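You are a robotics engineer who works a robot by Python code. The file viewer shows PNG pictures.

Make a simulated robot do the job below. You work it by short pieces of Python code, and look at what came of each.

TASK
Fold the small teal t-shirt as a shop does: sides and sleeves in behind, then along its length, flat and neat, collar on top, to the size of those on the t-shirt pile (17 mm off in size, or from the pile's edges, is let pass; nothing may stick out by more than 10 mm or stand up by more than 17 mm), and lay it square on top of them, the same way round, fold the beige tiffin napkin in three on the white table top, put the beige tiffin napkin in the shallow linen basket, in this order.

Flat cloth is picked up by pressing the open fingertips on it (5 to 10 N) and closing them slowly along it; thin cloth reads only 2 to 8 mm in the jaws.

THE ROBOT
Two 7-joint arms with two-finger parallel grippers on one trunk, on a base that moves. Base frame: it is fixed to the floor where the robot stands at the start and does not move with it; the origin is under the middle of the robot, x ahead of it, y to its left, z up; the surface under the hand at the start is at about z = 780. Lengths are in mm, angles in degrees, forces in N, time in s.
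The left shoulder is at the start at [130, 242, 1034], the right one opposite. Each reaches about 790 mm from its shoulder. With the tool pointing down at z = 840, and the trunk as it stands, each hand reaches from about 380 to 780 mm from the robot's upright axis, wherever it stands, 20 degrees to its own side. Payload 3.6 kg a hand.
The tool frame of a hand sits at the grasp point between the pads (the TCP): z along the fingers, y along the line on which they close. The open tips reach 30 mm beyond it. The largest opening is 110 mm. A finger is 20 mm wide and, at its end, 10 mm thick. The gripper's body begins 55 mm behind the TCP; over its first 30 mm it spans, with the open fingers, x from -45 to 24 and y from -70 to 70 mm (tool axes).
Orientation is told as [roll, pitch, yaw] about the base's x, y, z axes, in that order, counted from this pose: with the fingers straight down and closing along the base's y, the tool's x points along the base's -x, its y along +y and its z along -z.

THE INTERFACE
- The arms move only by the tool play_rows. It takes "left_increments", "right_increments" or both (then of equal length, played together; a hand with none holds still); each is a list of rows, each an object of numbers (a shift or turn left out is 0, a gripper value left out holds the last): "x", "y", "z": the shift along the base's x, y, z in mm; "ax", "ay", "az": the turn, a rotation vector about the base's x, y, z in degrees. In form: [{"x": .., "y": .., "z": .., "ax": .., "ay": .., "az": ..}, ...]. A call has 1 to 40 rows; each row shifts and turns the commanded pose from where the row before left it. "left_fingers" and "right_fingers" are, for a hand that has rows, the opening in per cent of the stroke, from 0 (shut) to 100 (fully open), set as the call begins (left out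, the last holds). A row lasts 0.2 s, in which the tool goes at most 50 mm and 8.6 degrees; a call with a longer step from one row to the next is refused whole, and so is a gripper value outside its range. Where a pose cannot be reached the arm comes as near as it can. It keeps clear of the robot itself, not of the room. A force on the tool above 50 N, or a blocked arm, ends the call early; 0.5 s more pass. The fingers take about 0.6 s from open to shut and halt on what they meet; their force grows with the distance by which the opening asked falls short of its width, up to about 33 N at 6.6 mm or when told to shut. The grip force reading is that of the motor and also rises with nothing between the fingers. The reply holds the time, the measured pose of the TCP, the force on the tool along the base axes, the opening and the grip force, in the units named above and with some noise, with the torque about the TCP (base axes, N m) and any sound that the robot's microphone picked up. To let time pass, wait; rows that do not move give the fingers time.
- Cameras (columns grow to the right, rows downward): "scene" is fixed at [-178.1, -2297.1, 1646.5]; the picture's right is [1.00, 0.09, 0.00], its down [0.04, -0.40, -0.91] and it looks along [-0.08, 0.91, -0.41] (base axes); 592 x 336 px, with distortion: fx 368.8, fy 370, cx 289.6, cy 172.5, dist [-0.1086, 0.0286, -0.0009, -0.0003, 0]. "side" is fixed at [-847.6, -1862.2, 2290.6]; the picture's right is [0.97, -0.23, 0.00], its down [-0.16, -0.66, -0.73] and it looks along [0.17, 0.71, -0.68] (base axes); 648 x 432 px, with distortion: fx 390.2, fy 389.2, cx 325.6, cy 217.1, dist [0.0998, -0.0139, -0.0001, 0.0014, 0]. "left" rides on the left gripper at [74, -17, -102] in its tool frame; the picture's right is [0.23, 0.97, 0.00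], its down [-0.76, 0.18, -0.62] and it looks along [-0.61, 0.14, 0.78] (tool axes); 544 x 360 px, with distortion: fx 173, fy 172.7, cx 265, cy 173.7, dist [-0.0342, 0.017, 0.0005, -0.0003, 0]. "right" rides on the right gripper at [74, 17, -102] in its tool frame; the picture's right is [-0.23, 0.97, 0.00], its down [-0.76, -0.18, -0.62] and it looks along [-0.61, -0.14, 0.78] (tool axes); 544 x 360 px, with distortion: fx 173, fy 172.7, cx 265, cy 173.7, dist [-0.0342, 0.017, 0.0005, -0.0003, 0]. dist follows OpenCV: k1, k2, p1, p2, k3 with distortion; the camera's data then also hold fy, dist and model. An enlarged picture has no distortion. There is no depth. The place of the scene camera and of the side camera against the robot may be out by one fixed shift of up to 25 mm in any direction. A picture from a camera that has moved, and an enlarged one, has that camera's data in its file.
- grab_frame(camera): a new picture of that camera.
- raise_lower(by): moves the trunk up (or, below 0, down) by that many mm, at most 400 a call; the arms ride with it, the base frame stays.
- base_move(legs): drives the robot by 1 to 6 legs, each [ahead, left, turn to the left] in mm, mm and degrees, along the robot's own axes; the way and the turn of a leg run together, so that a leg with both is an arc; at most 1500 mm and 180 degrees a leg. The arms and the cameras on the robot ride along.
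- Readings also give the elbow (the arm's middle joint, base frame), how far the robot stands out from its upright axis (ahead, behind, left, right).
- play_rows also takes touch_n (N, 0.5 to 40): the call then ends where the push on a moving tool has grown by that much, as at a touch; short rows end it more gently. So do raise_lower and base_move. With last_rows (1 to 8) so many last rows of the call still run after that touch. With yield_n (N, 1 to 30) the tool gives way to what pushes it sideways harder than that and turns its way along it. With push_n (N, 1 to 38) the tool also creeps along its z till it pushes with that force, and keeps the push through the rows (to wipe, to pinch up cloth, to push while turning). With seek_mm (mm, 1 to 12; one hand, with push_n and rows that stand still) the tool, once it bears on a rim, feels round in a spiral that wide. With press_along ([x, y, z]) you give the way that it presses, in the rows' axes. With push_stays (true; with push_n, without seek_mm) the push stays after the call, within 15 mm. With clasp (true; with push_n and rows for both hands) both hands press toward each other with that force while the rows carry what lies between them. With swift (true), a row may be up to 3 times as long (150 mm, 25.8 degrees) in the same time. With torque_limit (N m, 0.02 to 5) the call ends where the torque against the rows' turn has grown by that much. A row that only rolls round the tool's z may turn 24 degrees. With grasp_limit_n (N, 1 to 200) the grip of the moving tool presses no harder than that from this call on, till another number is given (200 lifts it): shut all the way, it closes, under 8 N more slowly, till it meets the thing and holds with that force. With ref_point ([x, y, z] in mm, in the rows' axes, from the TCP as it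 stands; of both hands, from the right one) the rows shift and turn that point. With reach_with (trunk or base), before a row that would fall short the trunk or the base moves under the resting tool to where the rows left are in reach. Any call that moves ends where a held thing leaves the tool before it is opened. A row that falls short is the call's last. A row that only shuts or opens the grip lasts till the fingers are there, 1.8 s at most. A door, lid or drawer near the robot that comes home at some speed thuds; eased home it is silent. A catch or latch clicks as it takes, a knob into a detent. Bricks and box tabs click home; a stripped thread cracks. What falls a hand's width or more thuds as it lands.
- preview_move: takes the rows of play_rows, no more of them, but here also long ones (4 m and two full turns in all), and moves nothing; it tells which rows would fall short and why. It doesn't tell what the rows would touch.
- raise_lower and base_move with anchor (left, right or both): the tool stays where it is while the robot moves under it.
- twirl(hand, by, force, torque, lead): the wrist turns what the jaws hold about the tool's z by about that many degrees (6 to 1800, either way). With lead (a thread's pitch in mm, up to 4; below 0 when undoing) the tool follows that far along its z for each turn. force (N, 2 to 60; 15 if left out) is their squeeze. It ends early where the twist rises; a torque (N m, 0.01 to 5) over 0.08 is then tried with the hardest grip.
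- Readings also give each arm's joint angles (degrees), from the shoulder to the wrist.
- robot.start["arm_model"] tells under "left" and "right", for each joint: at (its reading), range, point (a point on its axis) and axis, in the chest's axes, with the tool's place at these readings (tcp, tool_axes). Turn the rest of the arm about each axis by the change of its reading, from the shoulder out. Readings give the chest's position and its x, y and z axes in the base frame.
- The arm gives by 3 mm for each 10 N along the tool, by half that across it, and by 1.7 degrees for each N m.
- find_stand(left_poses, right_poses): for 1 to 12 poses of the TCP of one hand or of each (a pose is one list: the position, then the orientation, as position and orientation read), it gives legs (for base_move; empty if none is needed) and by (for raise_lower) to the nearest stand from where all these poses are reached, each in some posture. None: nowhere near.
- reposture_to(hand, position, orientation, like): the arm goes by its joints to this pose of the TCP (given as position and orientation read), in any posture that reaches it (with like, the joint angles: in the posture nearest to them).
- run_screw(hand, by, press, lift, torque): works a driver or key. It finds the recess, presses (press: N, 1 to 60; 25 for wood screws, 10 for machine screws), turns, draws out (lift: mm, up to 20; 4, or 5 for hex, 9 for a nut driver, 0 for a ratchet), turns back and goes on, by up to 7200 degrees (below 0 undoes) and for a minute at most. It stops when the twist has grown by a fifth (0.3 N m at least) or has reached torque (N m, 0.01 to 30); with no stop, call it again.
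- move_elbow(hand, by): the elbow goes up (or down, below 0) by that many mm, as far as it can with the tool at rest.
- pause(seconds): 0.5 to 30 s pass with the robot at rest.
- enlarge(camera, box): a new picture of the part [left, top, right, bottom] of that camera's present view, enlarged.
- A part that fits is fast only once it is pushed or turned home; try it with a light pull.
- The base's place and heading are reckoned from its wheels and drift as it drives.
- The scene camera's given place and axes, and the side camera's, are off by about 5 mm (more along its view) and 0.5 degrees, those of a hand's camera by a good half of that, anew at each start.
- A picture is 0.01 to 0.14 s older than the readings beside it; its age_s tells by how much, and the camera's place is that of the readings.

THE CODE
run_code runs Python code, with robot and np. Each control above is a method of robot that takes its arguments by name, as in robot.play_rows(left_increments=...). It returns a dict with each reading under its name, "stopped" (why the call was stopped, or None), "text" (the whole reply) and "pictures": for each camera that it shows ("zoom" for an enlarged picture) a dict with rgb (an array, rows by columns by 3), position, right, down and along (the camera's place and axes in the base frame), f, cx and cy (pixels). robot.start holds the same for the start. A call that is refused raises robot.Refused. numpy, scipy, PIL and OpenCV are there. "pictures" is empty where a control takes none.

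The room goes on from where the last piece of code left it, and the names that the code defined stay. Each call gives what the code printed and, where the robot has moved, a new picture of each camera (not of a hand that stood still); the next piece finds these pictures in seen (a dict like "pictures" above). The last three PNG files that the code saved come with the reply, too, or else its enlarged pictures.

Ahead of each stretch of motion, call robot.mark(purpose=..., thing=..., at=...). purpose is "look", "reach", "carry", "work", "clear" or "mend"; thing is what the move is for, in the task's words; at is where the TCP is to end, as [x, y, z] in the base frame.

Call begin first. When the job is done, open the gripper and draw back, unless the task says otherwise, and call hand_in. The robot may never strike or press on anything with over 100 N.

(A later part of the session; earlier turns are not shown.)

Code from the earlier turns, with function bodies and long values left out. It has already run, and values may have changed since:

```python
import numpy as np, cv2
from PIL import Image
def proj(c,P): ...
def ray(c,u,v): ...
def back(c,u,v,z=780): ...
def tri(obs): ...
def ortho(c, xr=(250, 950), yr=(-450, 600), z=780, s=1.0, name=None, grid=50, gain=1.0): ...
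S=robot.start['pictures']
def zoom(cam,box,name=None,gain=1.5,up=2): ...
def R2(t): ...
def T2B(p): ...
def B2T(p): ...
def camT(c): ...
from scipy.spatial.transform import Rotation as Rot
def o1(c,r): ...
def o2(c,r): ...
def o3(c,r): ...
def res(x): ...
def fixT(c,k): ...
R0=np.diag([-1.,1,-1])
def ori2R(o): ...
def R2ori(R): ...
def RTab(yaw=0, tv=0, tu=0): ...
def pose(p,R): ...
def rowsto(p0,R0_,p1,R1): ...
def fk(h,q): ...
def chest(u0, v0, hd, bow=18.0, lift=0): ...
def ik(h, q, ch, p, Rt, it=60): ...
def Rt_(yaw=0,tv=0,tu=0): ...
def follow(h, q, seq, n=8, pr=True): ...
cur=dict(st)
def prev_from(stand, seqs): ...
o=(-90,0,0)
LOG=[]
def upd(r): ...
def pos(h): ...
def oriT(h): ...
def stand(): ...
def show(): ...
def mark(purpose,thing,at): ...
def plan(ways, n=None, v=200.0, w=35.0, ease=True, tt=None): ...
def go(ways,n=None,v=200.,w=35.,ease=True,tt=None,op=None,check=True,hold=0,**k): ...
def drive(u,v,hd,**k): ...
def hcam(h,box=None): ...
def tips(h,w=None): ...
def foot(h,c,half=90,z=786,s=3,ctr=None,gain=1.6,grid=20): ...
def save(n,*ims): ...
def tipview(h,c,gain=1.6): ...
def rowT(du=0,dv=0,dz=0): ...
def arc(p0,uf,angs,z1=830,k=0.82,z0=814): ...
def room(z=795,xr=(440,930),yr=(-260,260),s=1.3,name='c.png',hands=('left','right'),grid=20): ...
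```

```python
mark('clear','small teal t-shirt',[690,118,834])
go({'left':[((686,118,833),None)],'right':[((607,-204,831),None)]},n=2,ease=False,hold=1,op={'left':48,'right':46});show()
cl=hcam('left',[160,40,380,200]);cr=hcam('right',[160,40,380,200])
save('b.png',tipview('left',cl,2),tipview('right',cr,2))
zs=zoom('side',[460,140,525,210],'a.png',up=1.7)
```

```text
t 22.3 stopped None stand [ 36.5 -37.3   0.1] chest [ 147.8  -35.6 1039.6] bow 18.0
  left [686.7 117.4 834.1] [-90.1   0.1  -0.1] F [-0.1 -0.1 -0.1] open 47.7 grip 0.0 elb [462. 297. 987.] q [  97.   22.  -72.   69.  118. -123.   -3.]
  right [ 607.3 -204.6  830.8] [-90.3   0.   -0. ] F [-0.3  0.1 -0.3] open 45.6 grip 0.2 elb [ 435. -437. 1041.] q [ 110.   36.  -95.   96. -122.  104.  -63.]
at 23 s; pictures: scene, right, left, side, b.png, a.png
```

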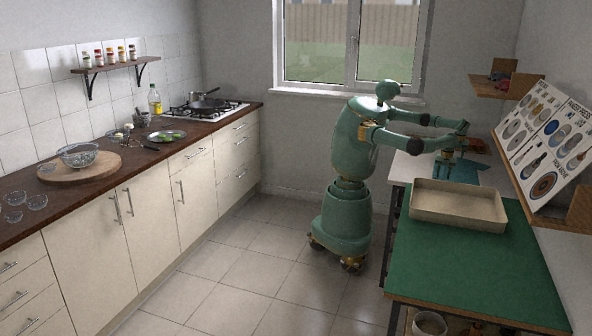

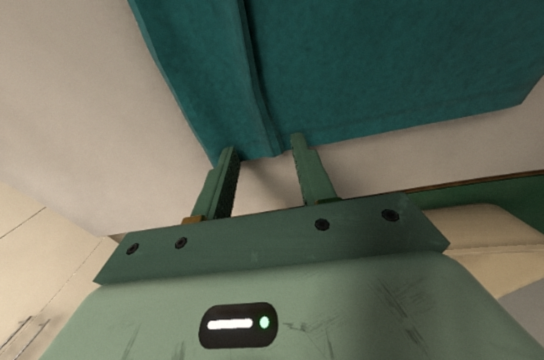

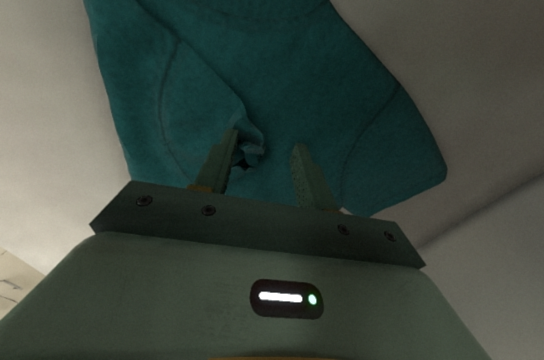

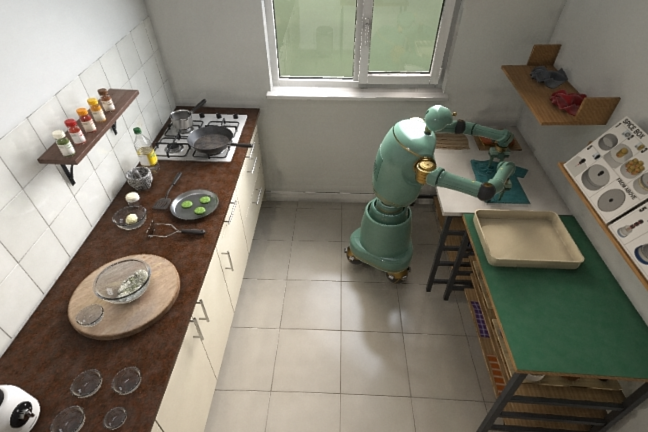

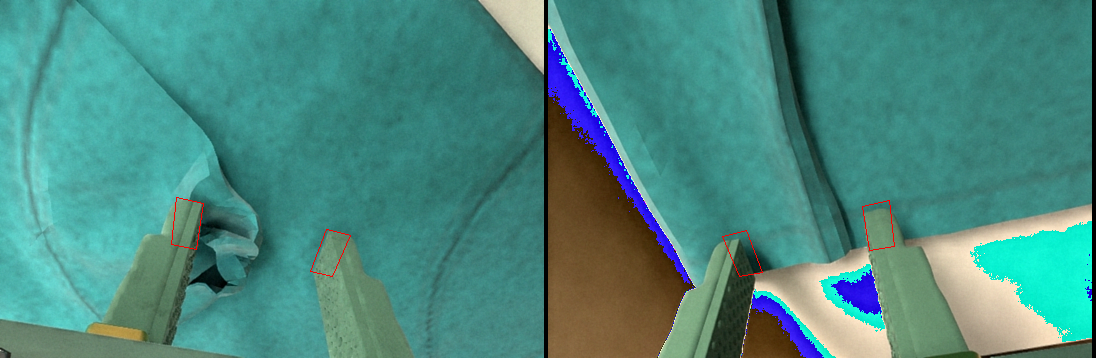

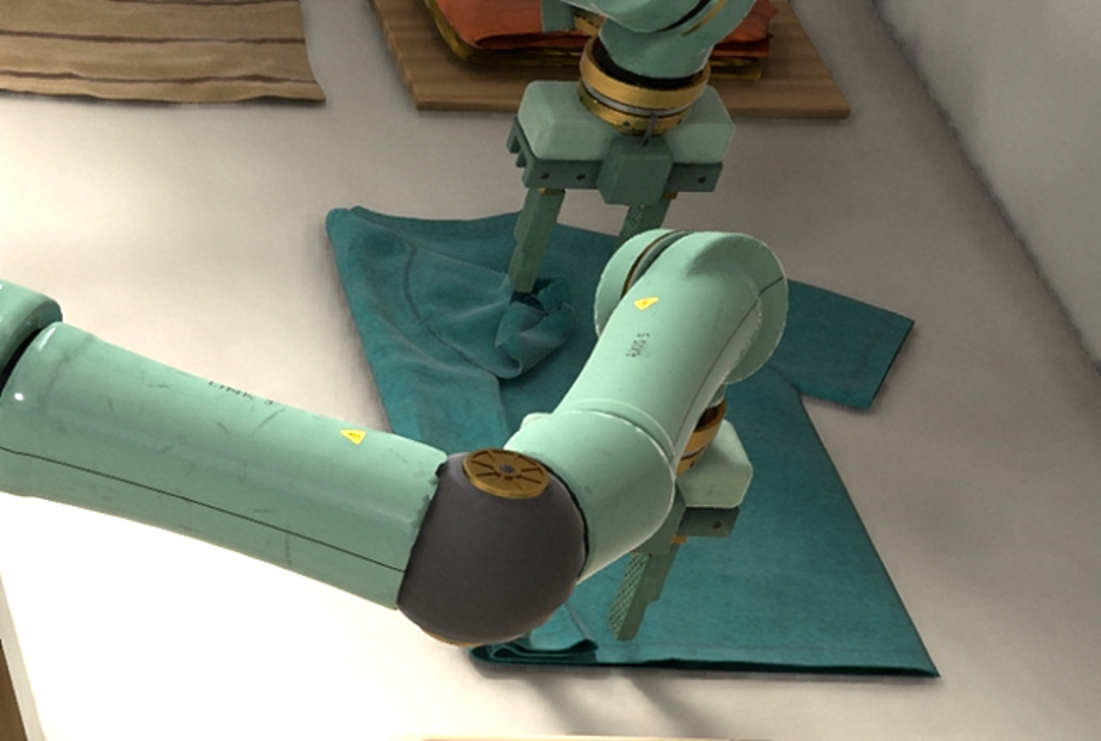

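```python
def tipview(h,c,gain=1.6):
    im=np.clip(c['rgb']*float(gain),0,255).astype(np.uint8)
    for q in tips(h): cv2.polylines(im,[proj(c,q).round().astype(np.int32)],True,(255,0,0),1)
    return im
def zoomat(cam,p,half,name=None,gain=1.8,up=1.5):
    c=fixT(S[cam],cam);uv=proj(c,p);k=c['f']/np.linalg.norm(np.array(p)-c['position'])*half
    return fixT(zoom(cam,[int(uv[0]-k),int(uv[1]-k*.66),int(uv[0]+k),int(uv[1]+k*.66)],name,gain,up),cam)
c1=zoomat('side',[650,90,800],130,'a.png',2.2);c2=zoomat('scene',[650,90,800],130,'b.png',2.2)
cl=hcam('left',[190,90,300,200])
save('c.png',foot('left',cl,z=800,s=4,half=80,ctr=[660,100],gain=2.5),foot('left',c1,z=800,s=4,half=80,ctr=[660,100],gain=2.2))
```

```text
at 23 s; pictures: a.png, b.png, c.png
```

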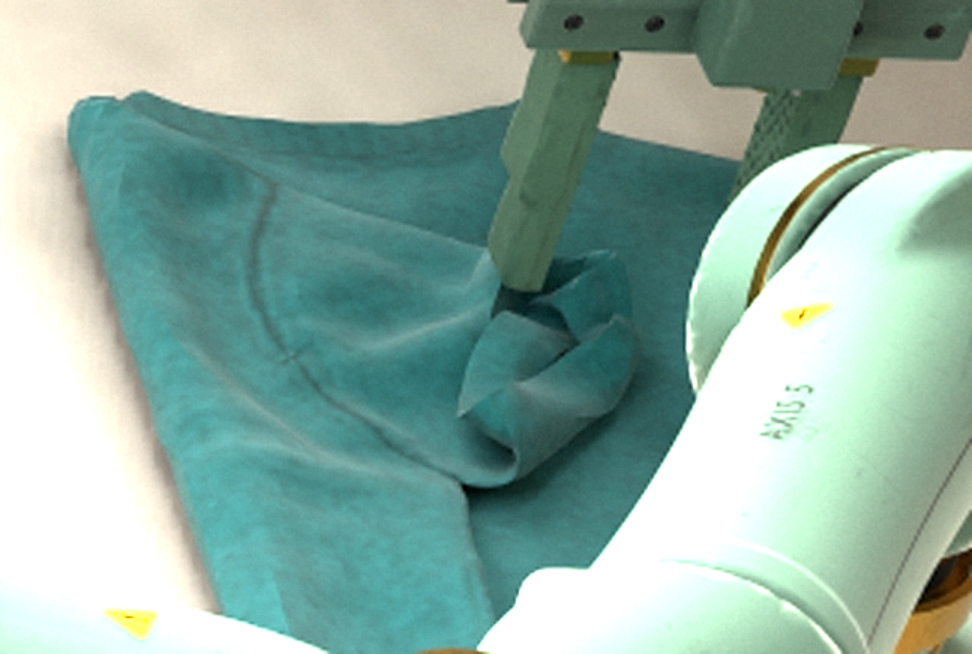

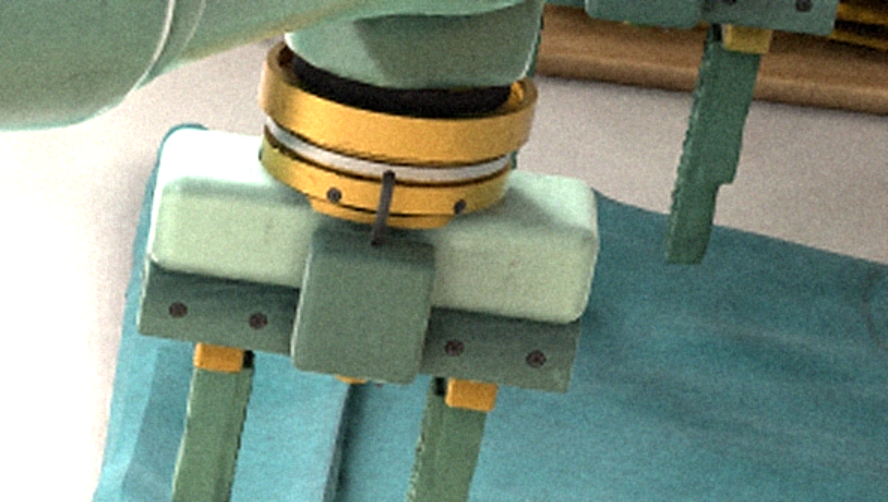

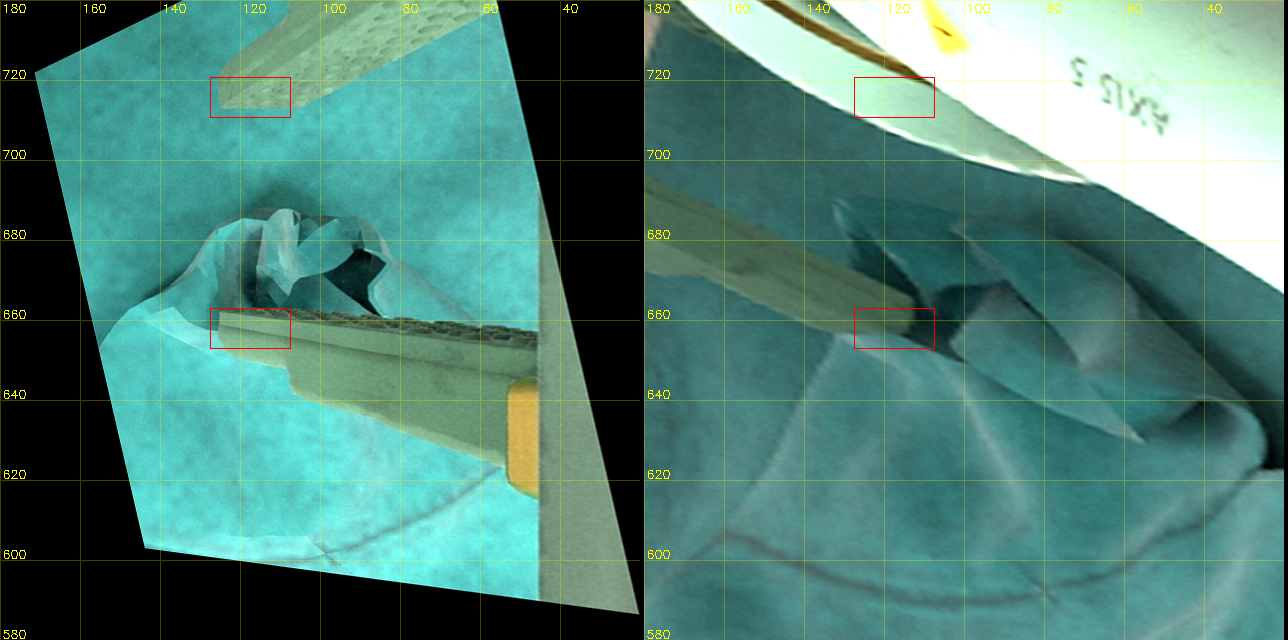

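```python
mark('work','small teal t-shirt',[752,70,832])
go({'left':[((678,104,832),None),((700,91,830),None),((750,68,830),None),((755,68,900),None)],'right':[((609,-204,845),None),((615,-204,865),None),((640,-204,895),None),((680,-204,910),None)]},v=90);show()
cl=hcam('left',[120,0,400,200])
save('c.png',foot('left',cl,z=797,s=3,half=130,ctr=[660,100],gain=2.2))
c1=zoomat('side',[650,60,800],200,'a.png',2.0);c2=zoomat('scene',[650,60,800],200,'b.png',2.0)
```

```text
NOT MOVED: left hand would fall short: row 11 (row 11: the arm is stretched; short by 9.0 mm and 0.0 degrees; the last pose is in reach with the trunk moved by -50.0 mm; with reach_with the robot looks for a place from which the rows are in reach)
Traceback (most recent call last):
  File "code25", line 3, in <module>
    go({'left':[((678,104,832),None),((700,91,830),None),((750,68,830),None),((755,68,900),None)],'right':[((609,-204,845),None),((615,-204,865),None),((640,-204,895),None),((680,-204,910),None)]},v=90);show()
    ~~^^^^^^^^^^^^^^^^^^^^^^^^^^^^^^^^^^^^^^^^^^^^^^^^^^^^^^^^^^^^^^^^^^^^^^^^^^^^^^^^^^^^^^^^^^^^^^^^^^^^^^^^^^^^^^^^^^^^^^^^^^^^^^^^^^^^^^^^^^^^^^^^^^^^^^^^^^^^^^^^^^^^^^^^^^^^^^^^^^^^^^^^^^^^^^^^^^^^
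  File "code14", line 54, in go
    if 'every row is in reach' not in t: print('NOT MOVED:',t);raise RuntimeError(t)
                                                               ^^^^^^^^^^^^^^^^^^^^^
RuntimeError: left hand would fall short: row 11 (row 11: the arm is stretched; short by 9.0 mm and 0.0 degrees; the last pose is in reach with the trunk moved by -50.0 mm; with reach_with the robot looks for a place from which the rows are in reach)
at 23 s; pictures: scene, side
```

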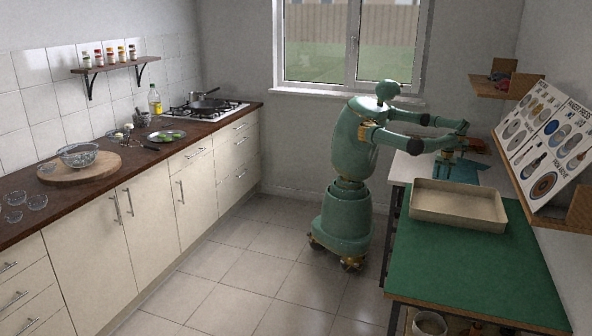

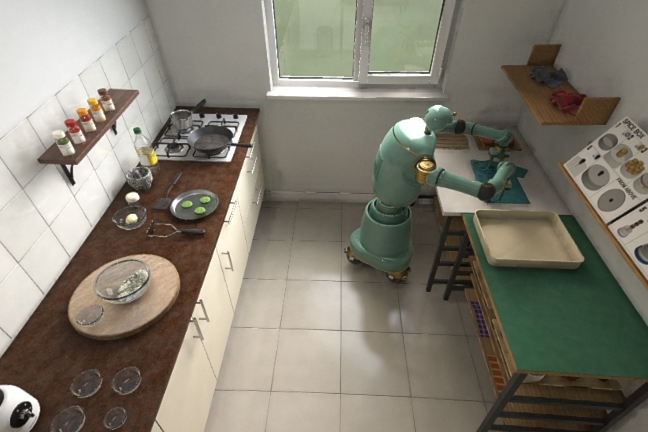

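```python
mark('work','small teal t-shirt',[742,70,835])
go({'left':[((676,104,834),(-90,-5,0)),((696,91,834),(-90,-9,0)),((742,68,835),(-90,-13,0)),((745,75,900),(-90,-13,0))],'right':[((609,-204,845),None),((615,-204,865),None),((640,-204,895),None),((680,-204,910),None)]},v=90);show()
cl=hcam('left',[120,0,400,200])
save('c.png',foot('left',cl,z=797,s=3,half=130,ctr=[660,100],gain=2.2))
c1=zoomat('side',[650,60,800],200,'a.png',2.0);c2=zoomat('scene',[650,60,800],200,'b.png',2.0)
```

```text
t 25.3 stopped None stand [ 36.5 -37.3   0.1] chest [ 147.8  -35.5 1039.6] bow 18.0
  left [744.7  74.9 899.4] [-90.  -13.2   0.3] F [ 0.2 -0.  -0.1] open 47.7 grip 0.1 elb [ 476.  245. 1018.] q [ 103.   12.  -68.   58.  104. -117.   -9.]
  right [ 680.5 -203.5  910.1] [-90.3   0.   -0. ] F [-0.1 -0.1  0.3] open 45.6 grip 0.0 elb [ 455. -386. 1088.] q [ 119.   26.  -97.   71. -116.  112.  -81.]
at 25 s; pictures: scene, right, left, side, c.png, a.png, b.png
```

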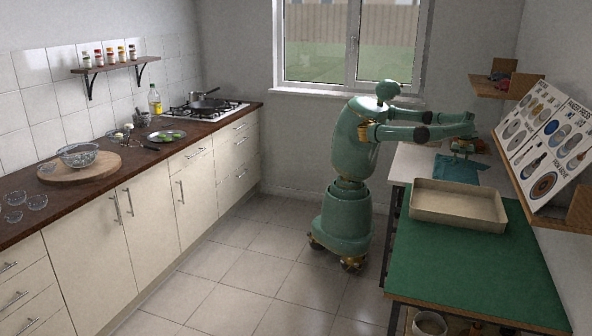

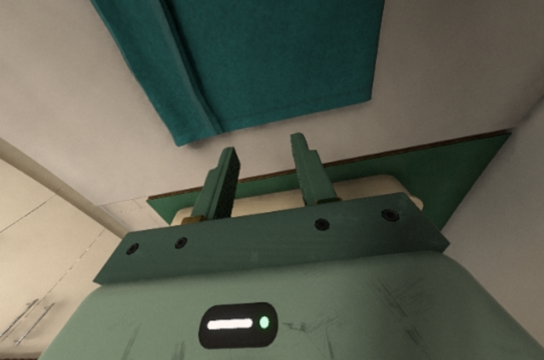

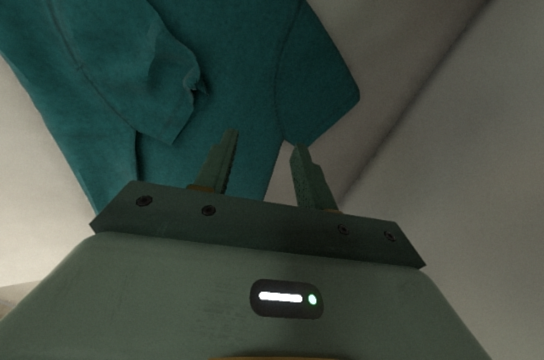

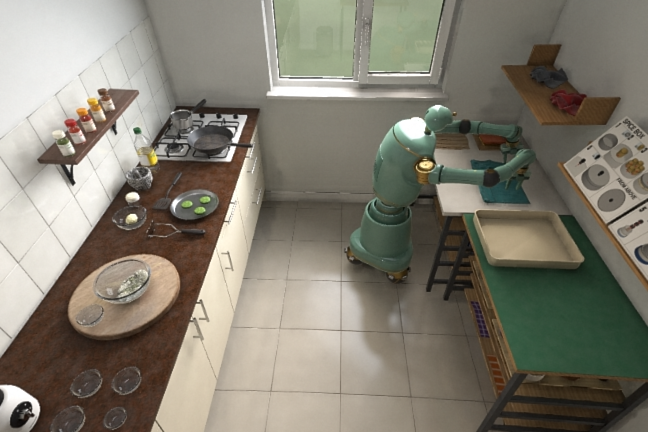

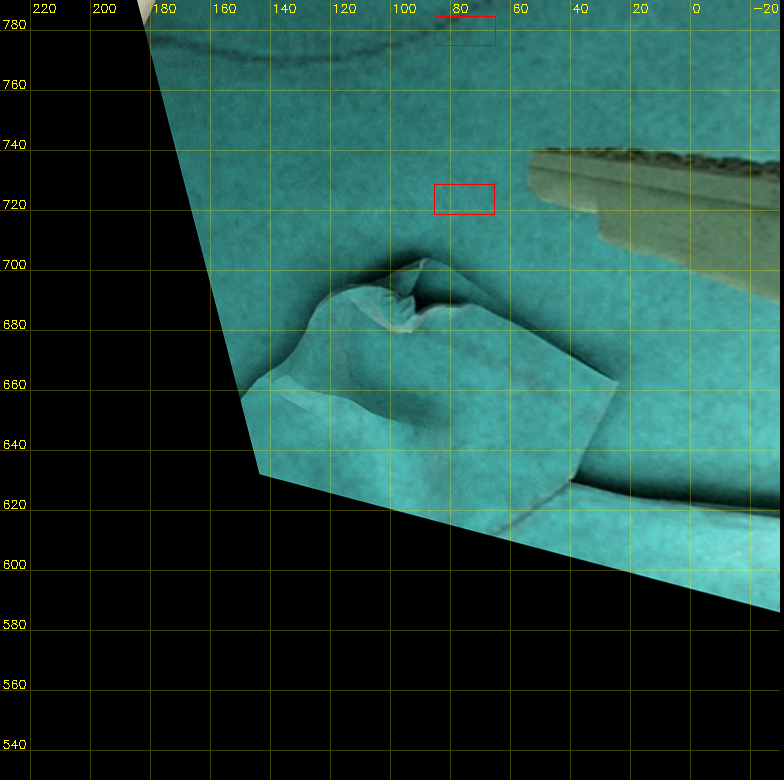

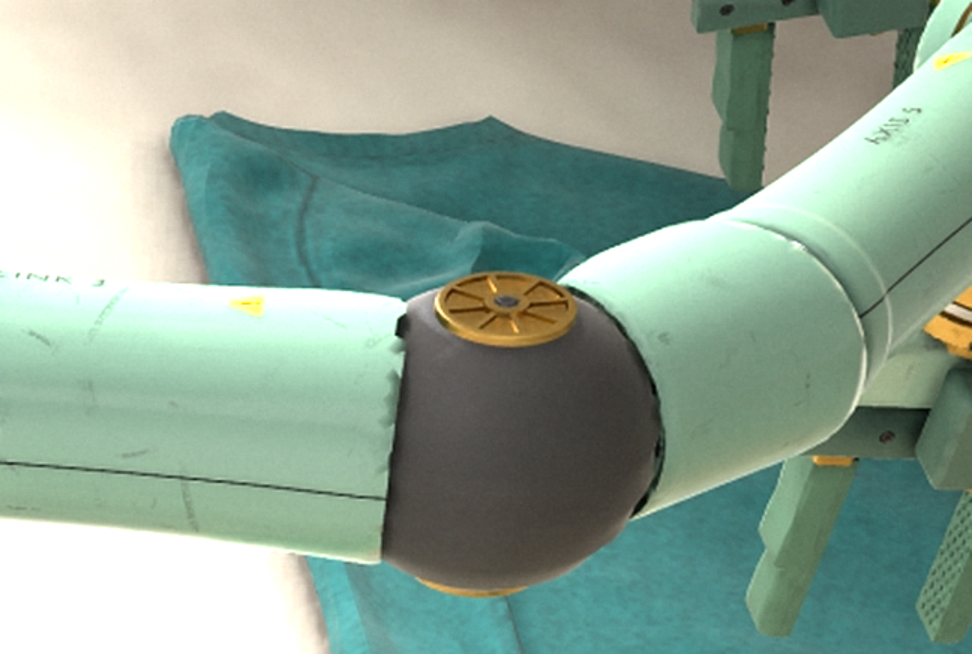

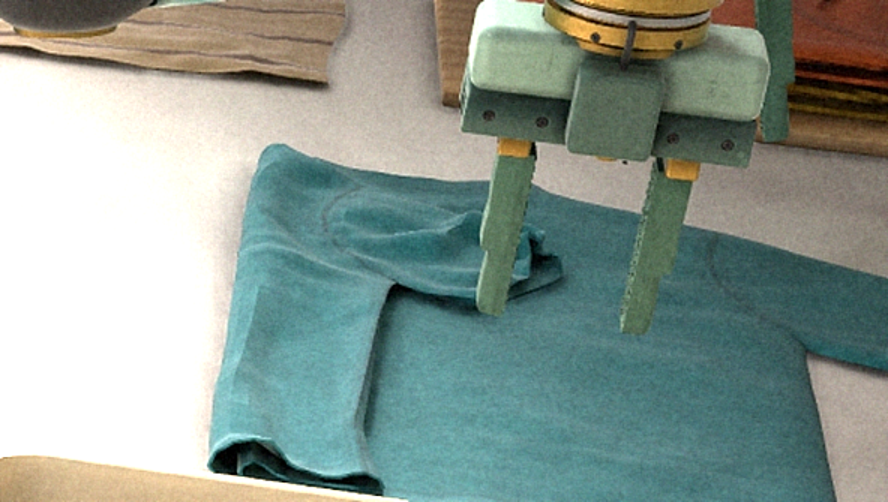

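```python
cl=hcam('left',[130,25,240,135]);save('a.png',cv2.resize(np.clip(cl['rgb']*3.,0,255).astype(np.uint8),None,fx=2,fy=2,interpolation=cv2.INTER_CUBIC))
c2=zoomat('scene',[660,100,800],100,'b.png',2.2,2)
c1=zoomat('side',[640,150,800],120,'c.png',2.2,1.5)
```

```text
at 25 s; pictures: a.png, b.png, c.png
```

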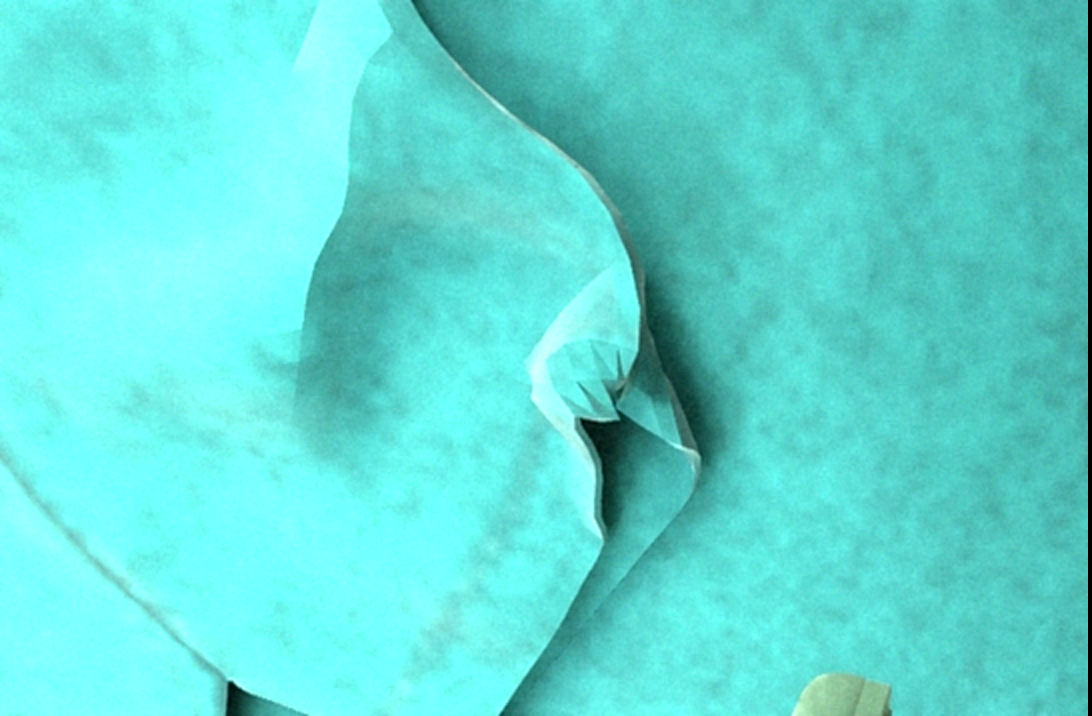

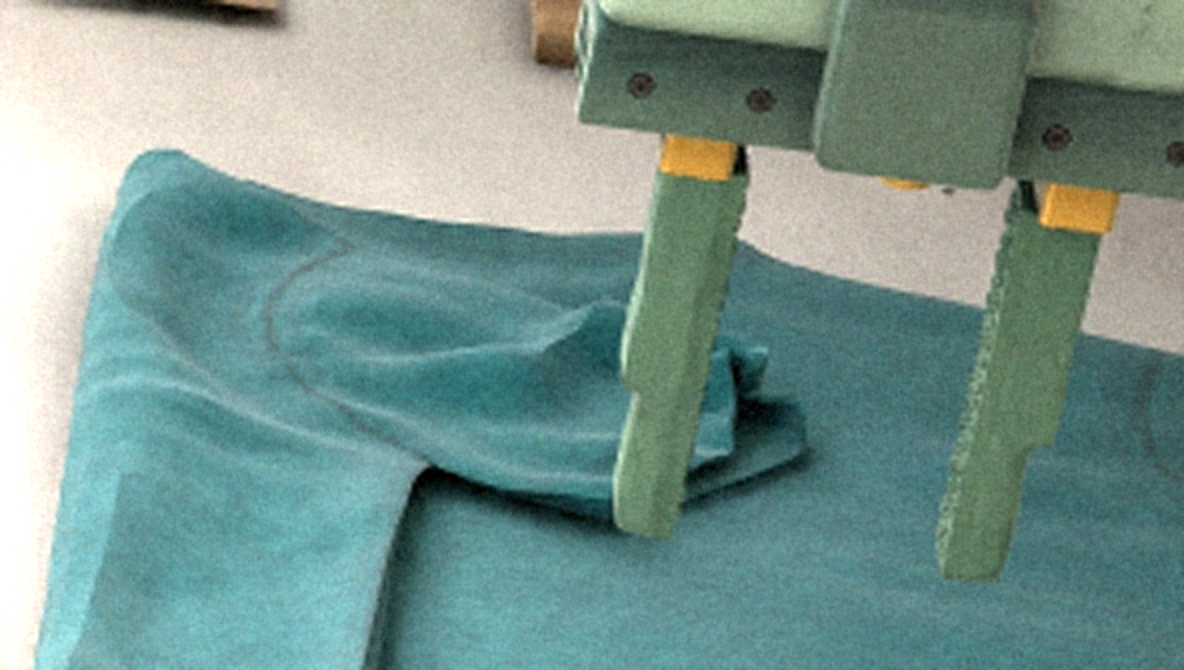

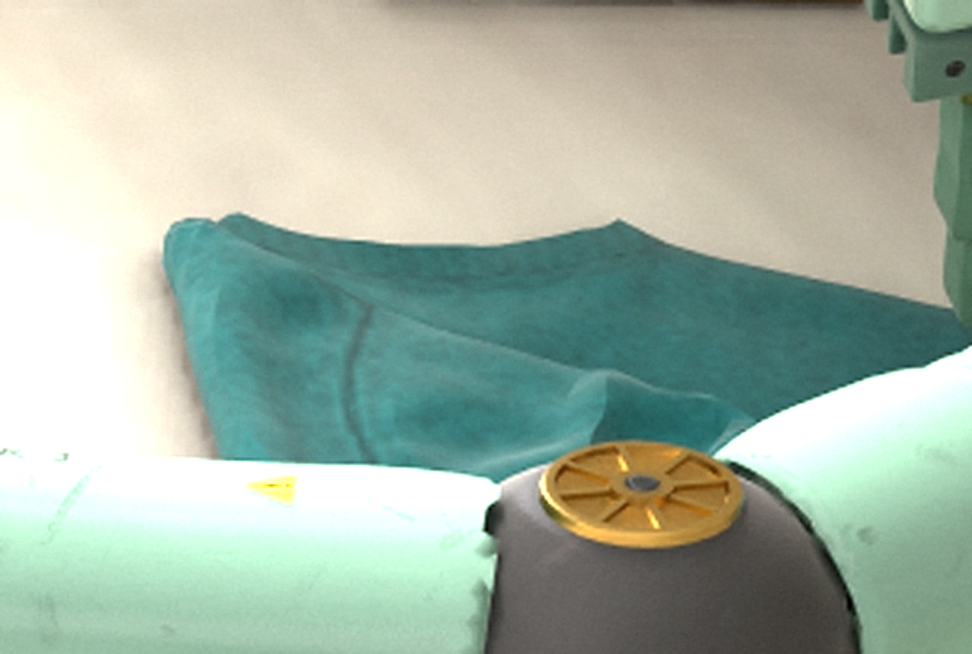

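```python
print(tri([(c1,605/1.5,371/1.5),(c2,603/2,302/2)]),tri([(c1,605/1.5,371/1.5),(c2,603/2,302/2),(cl,385/2,25/2)]))
print('lower corner',tri([(c2,803/2,452/2),(cl,698/2,462/2)]))
print('tip',tri([(c2,765/2,350/2),(cl,640/2,335/2)]),tri([(c2,730/2,350/2),(cl,530/2,365/2)]))
print('shoulder',tri([(c1,195/1.5,218/1.5),(c2,160/2,150/2)]),'seam',tri([(c1,372/1.5,308/1.5),(c2,348/2,243/2)]))
for s_ in((62,-15,-8,33),(70,-15,-10,30),(75,-15,-12,28),(80,-15,-14,26)):
    print(s_,prev_from(s_,{'left':[(p,o) for p in[(888,115,850),(888,115,810),(730,115,930),(575,115,830)]],'right':[(p,o) for p in [(792,-208,850),(792,-208,810),(730,-208,870),(660,-208,830)]]}))
```

```text
(array([662.7, 131.7, 799.9]), [np.float64(0.10666800619079325), np.float64(0.10666800619086773)]) (array([664. , 134.8, 798.2]), [np.float64(0.3101522430426444), np.float64(1.1515748477032735), np.float64(0.9745945006443818)])
lower corner (array([703.8,  85.3, 788. ]), [np.float64(0.04605796545179663), np.float64(0.04605796545183714)])
tip (array([694.8, 106.2, 802.6]), [np.float64(0.43298185850755005), np.float64(0.43298185850770804)]) (array([683.6,  99.4, 804.6]), [np.float64(3.245789062178066), np.float64(3.2457890621778005)])
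shoulder (array([570.2, 201.4, 798.4]), [np.float64(0.29876425486907127), np.float64(0.29876425486935587)]) seam (array([611.2, 167.6, 793.6]), [np.float64(0.23859630547827704), np.float64(0.23859630547852945)])
(62, -15, -8, 33) every row is in reach
(70, -15, -10, 30) every row is in reach
(75, -15, -12, 28) every row is in reach
(80, -15, -14, 26) right hand would fall short: row 1 (row 1: the arm is stretched; short by 4.0 mm and 0.0 degrees; another posture of the arm reaches the last pose; with reach_with the robot looks for a place from which the rows are in reach)
at 25 s; pictures: scene, side
```

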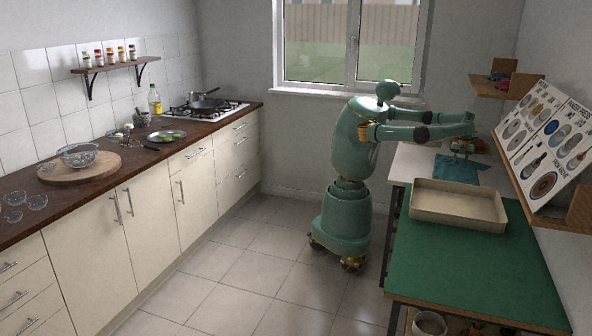

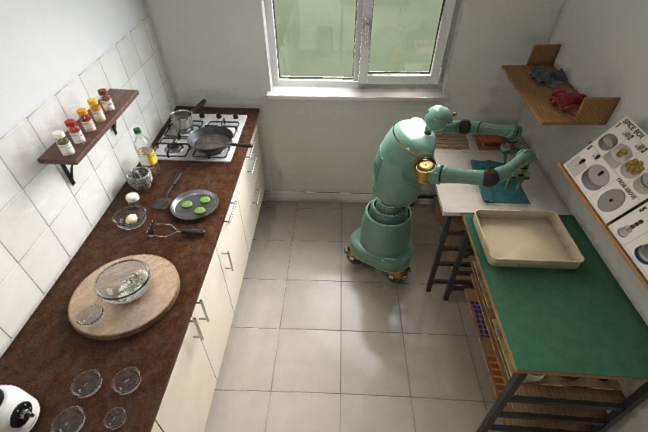

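```python
mark('reach','small teal t-shirt',[885,115,845])
r=upd(robot.raise_lower(by=-32));show();print(cur['trunk travel left (down, up)'])
def profile(name='a.png'):
    c=fixT(zoom('scene',[300,90,460,220]),'scene');v0=stand()[1]
    s=1.6;us=np.arange(-150,500,1/s);zs_=np.arange(1100,550,-1/s)
    X,Z=np.meshgrid(us,zs_);P=np.stack([X,np.full_like(X,v0),Z],-1)
    uv=proj(c,P).astype(np.float32)
    im=np.clip(cv2.remap(np.ascontiguousarray(c['rgb']),uv[...,0],uv[...,1],cv2.INTER_CUBIC)*1.6,0,255).astype(np.uint8)
    for xx in range(-100,500,50): cv2.line(im,(int((xx+150)*s),0),(int((xx+150)*s),2000),(255,255,0),1);cv2.putText(im,str(xx),(int((xx+150)*s)+2,12),0,0.4,(255,0,0),1)
    for zz in range(600,1100,50): cv2.line(im,(0,int((1100-zz)*s)),(2000,int((1100-zz)*s)),(255,255,0),1);cv2.putText(im,str(zz),(2,int((1100-zz)*s)),0,0.4,(255,0,0),1)
    cv2.rectangle(im,(int((298+150)*s),int((1100-781)*s)),(2000,int((1100-750)*s)),(255,0,0),1)
    Image.fromarray(im).save(name)
profile()
```

```text
t 26.3 stopped None stand [ 36.4 -37.3   0.1] chest [ 162.1  -35.4 1007.6] bow 20.5
  left [744.1  75.  868.8] [-89.9 -13.1   0.3] F [-0.   0.1 -0.2] open 47.7 grip 0.0 elb [489. 253. 972.] q [ 103.   14.  -64.   64.  105. -123.   -4.]
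  right [ 679.4 -203.8  878.8] [-90.3   0.   -0. ] F [0.2 0.2 0.2] open 45.6 grip 0.0 elb [ 462. -394. 1075.] q [ 127.   27. -104.   76. -108.  106.  -76.]
[-121.0, 642.0]
at 26 s; pictures: scene, right, left, side, a.png
```

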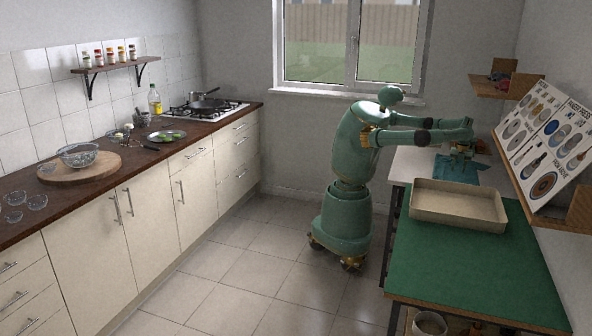

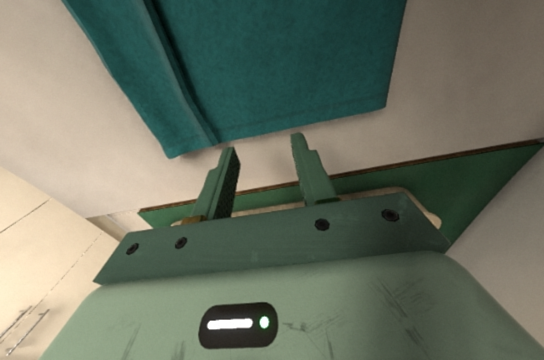

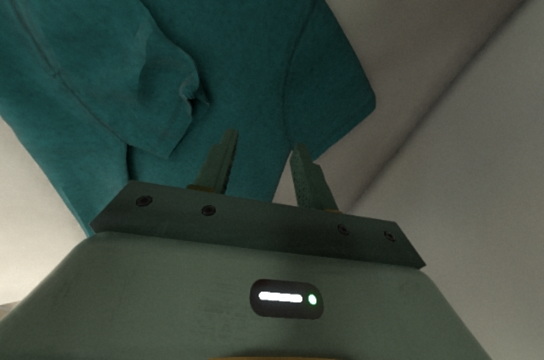

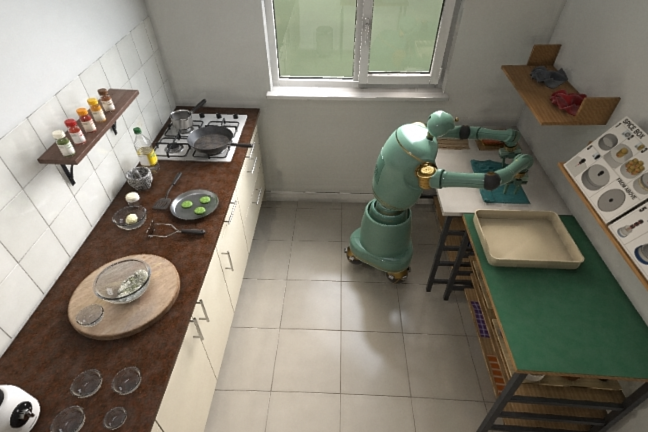

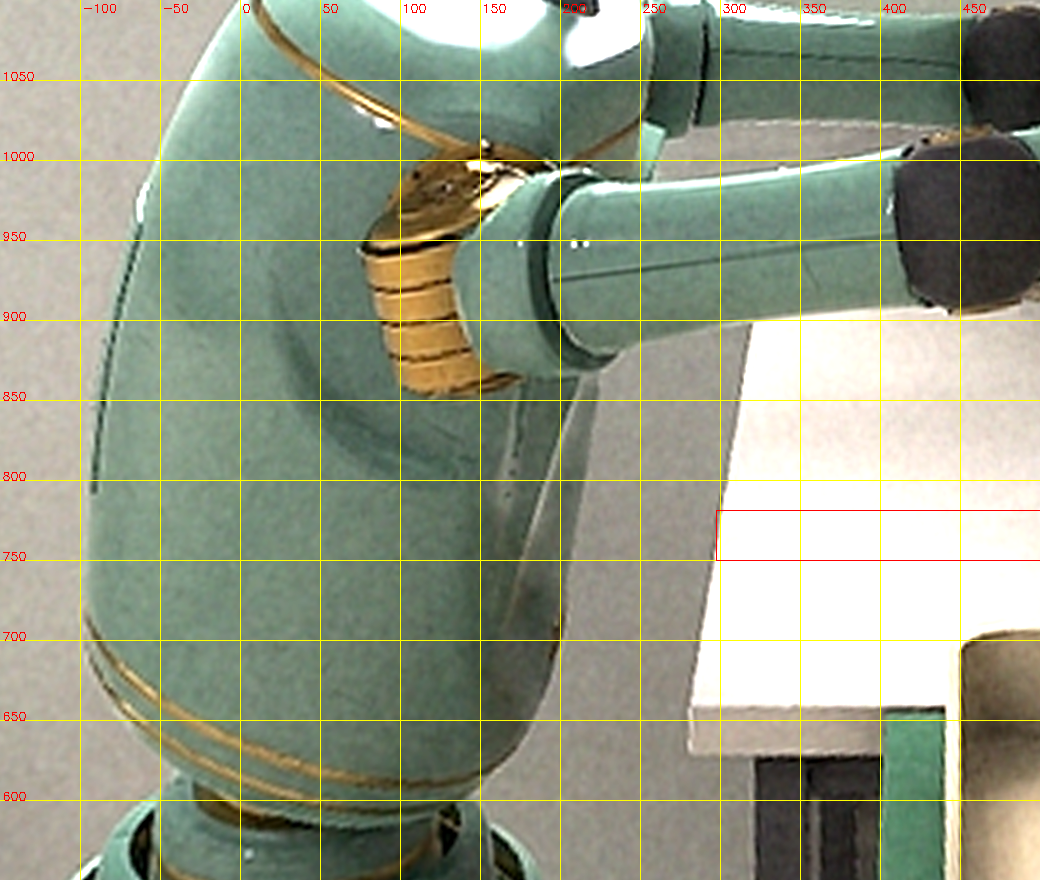

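```python
def otilt(yaw,tx=0,ty=0):
    # yaw, then a lean about the tool's own closing axis (tx>0: fingers lean away from the camera side) and about tool x
    R=Rt_(yaw)@Rot.from_euler('yx',[-tx,ty],degrees=True).as_matrix()
    return tuple(Rot.from_matrix(R@R0).as_euler('zyx',degrees=True))
def attip(p,o): return np.array(p,float)-Rt_(*o)@np.array([0,0,30.])
for tx in (0,-10,-20):
  oL=otilt(-122,tx);print(tx,np.array(oL),Rt_(*oL)[:,2]*100)
  for s_ in((100,-15,-8.5,20.5,-27),(100,-35,-8.5,20.5,-27),(100,-25,-7,20.5,-27),(100,-15,-10,20.5,-27)):
    print(s_,prev_from(s_,{'left':[(attip([864,80,815],oL),oL),(attip([864,80,782],oL),oL),((730,80,920),(-90,-10,0)),((610,80,835),(-58,-25,0))],'right':[(p,o) for p in [(790,-207,845),(790,-207,812),(730,-208,870),(690,-208,830)]]})[:150])
```

```text
0 [-122.    0.   -0.] [   0.    0. -100.]
(100, -15, -8.5, 20.5, -27) every row is in reach
(100, -35, -8.5, 20.5, -27) every row is in reach
(100, -25, -7, 20.5, -27) every row is in reach
(100, -15, -10, 20.5, -27) every row is in reach
-10 [-121.6   -5.3    8.5] [  9.2  14.7 -98.5]
(100, -15, -8.5, 20.5, -27) every row is in reach
(100, -35, -8.5, 20.5, -27) every row is in reach
(100, -25, -7, 20.5, -27) every row is in reach
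(100, -15, -10, 20.5, -27) every row is in reach
-20 [-120.4  -10.4   17.2] [ 18.1  29.  -94. ]
(100, -15, -8.5, 20.5, -27) every row is in reach
(100, -35, -8.5, 20.5, -27) every row is in reach
(100, -25, -7, 20.5, -27) every row is in reach
(100, -15, -10, 20.5, -27) every row is in reach
at 26 s; pictures: scene, side
```

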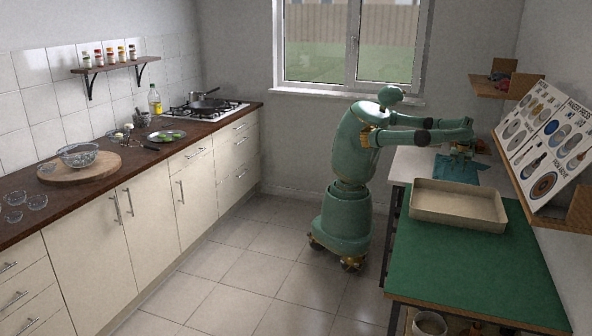

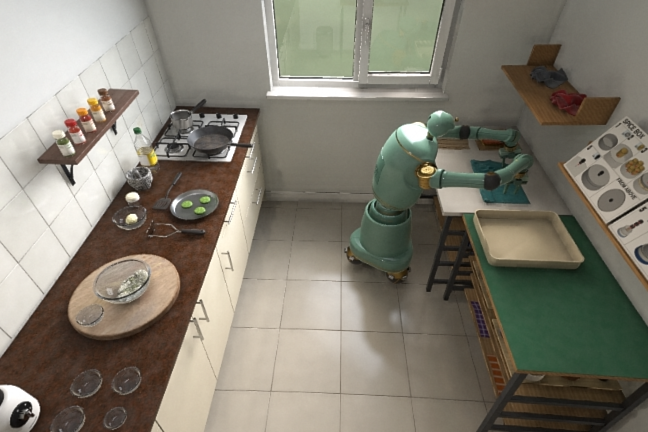

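```python
mark('reach','small teal t-shirt',[864,80,845])
r=drive(100,-15,-8.5,anchor='both');show()
go({'left':[((820,78,866),(-108,-6,0)),((862,80,845),(-122,0,0))],'right':[((750,-205,872),None),((789,-206,845),(-90,0,0))]},op={'left':40,'right':34});show()
cl=hcam('left',[150,40,380,200]);cr=hcam('right',[150,40,380,200])
save('b.png',foot('left',cl,gain=2.2),foot('right',cr));profile()
```

```text
t 30.2 stopped stopped in leg 1: the robot was blocked (the scanner: something stands in the base's way); the commanded pose is now the measured one stand [ 91.3 -17.8  -7. ] chest [ 213.1  -31.8 1007.3] bow 20.6
  left [743.5  77.  867.8] [-89.8 -13.3   0.1] F [ 0.2 -0.  -0.1] open 47.7 grip 0.1 elb [552. 312. 969.] q [ 102.   32.  -68.   91.  116. -127.   16.]
  right [ 680.2 -201.1  877.7] [-89.8  -0.   -0.2] F [-0.   0.4  0.1] open 45.6 grip 0.1 elb [ 475. -406. 1078.] q [ 127.   24. -102.   83. -108.  105.  -72.]
NOT MOVED: left hand would fall short: row 6 (row 6: the arm is stretched; short by 11.0 mm and 3.0 degrees; the last pose is in reach with the trunk moved by -50.0 mm; with reach_with the robot looks for a place from which the rows are in reach)
Traceback (most recent call last):
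  File "code31", line 4, in <module>
    go({'left':[((820,78,866),(-108,-6,0)),((862,80,845),(-122,0,0))],'right':[((750,-205,872),None),((789,-206,845),(-90,0,0))]},op={'left':40,'right':34});show()
    ~~^^^^^^^^^^^^^^^^^^^^^^^^^^^^^^^^^^^^^^^^^^^^^^^^^^^^^^^^^^^^^^^^^^^^^^^^^^^^^^^^^^^^^^^^^^^^^^^^^^^^^^^^^^^^^^^^^^^^^^^^^^^^^^^^^^^^^^^^^^^^^^^^^^^^^^
  File "code14", line 54, in go
    if 'every row is in reach' not in t: print('NOT MOVED:',t);raise RuntimeError(t)
                                                               ^^^^^^^^^^^^^^^^^^^^^
RuntimeError: left hand would fall short: row 6 (row 6: the arm is stretched; short by 11.0 mm and 3.0 degrees; the last pose is in reach with the trunk moved by -50.0 mm; with reach_with the robot looks for a place from which the rows are in reach)
at 30 s; pictures: scene, side
```

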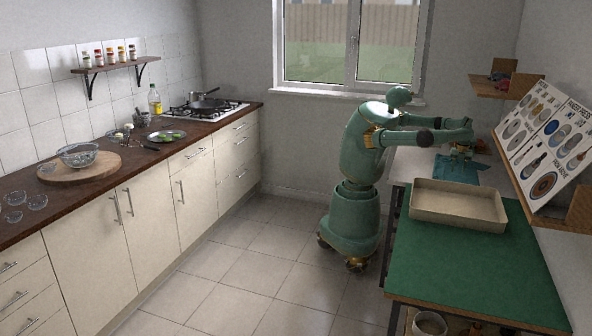

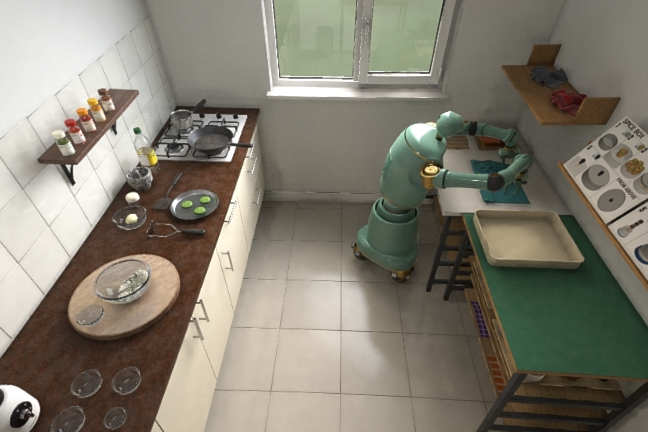

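```python
profile();ze=zoom('side',[340,170,480,310],'b.png',1.6,1.5)
print(LOG[-1]['text'])
for tx in (-8,-12,-16,-20):
    oL=otilt(-122,tx)
    kw=plan({'left':[((820,72,866),(-108,-8,5)),(attip([863,80,815],oL),oL),(attip([866,78,782],oL),oL)],'right':[((750,-205,872),None),((789,-206,845),(-90,0,0)),((792,-206,812),None)]})
    print(tx,robot.preview_move(**kw)['text'])
```

```text
t: 30.2
left_position: [735.9, -130.9, 867.8]
left_orientation: [13.3, 0.1, -105.8]
left_ft_force: [0.2, -0.1, -0.1]
left_ft_torque: [0.01, 0.03, 0.0]
left_opening: 47.7
left_grip_force: 0.1
left_joint angles: [101.8, 31.5, -67.7, 91.4, 115.6, -127.1, 16.4]
left_elbow: [617.0, 148.0, 969.0]
right_position: [598.4, -380.8, 877.7]
right_orientation: [0.0, -0.2, -105.8]
right_ft_force: [0.1, 0.4, 0.1]
right_ft_torque: [-0.05, 0.01, 0.0]
right_opening: 45.6
right_grip_force: 0.1
right_joint angles: [126.7, 23.5, -101.9, 83.2, -107.9, 104.9, -72.4]
right_elbow: [345.0, -520.9, 1078.2]
trunk travel left (down, up): [-121.0, 642.0]
robot x, y, heading: [82.8, -42.3, -23.0]
stands out: [690.0, 320.0, 460.0, 410.0]
chest position: [196.1, -89.3, 1007.3]
chest axes: [[0.8629, -0.3635, -0.3512], [0.3882, 0.9216, 0.0], [0.3236, -0.1363, 0.9363]]
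stops so far: 1
stopped in leg 1: the robot was blocked (the scanner: something stands in the base's way); the commanded pose is now the measured one
-8 left hand would fall short: row 6 (row 6: the arm is stretched; short by 11.0 mm and 1.0 degrees; the last pose is in reach with the trunk moved by -50.0 mm; with reach_with the robot looks for a place from which the rows are in reach)
-12 every row is in reach
-16 every row is in reach
-20 every row is in reach
at 30 s; pictures: scene, side, a.png, b.png
```

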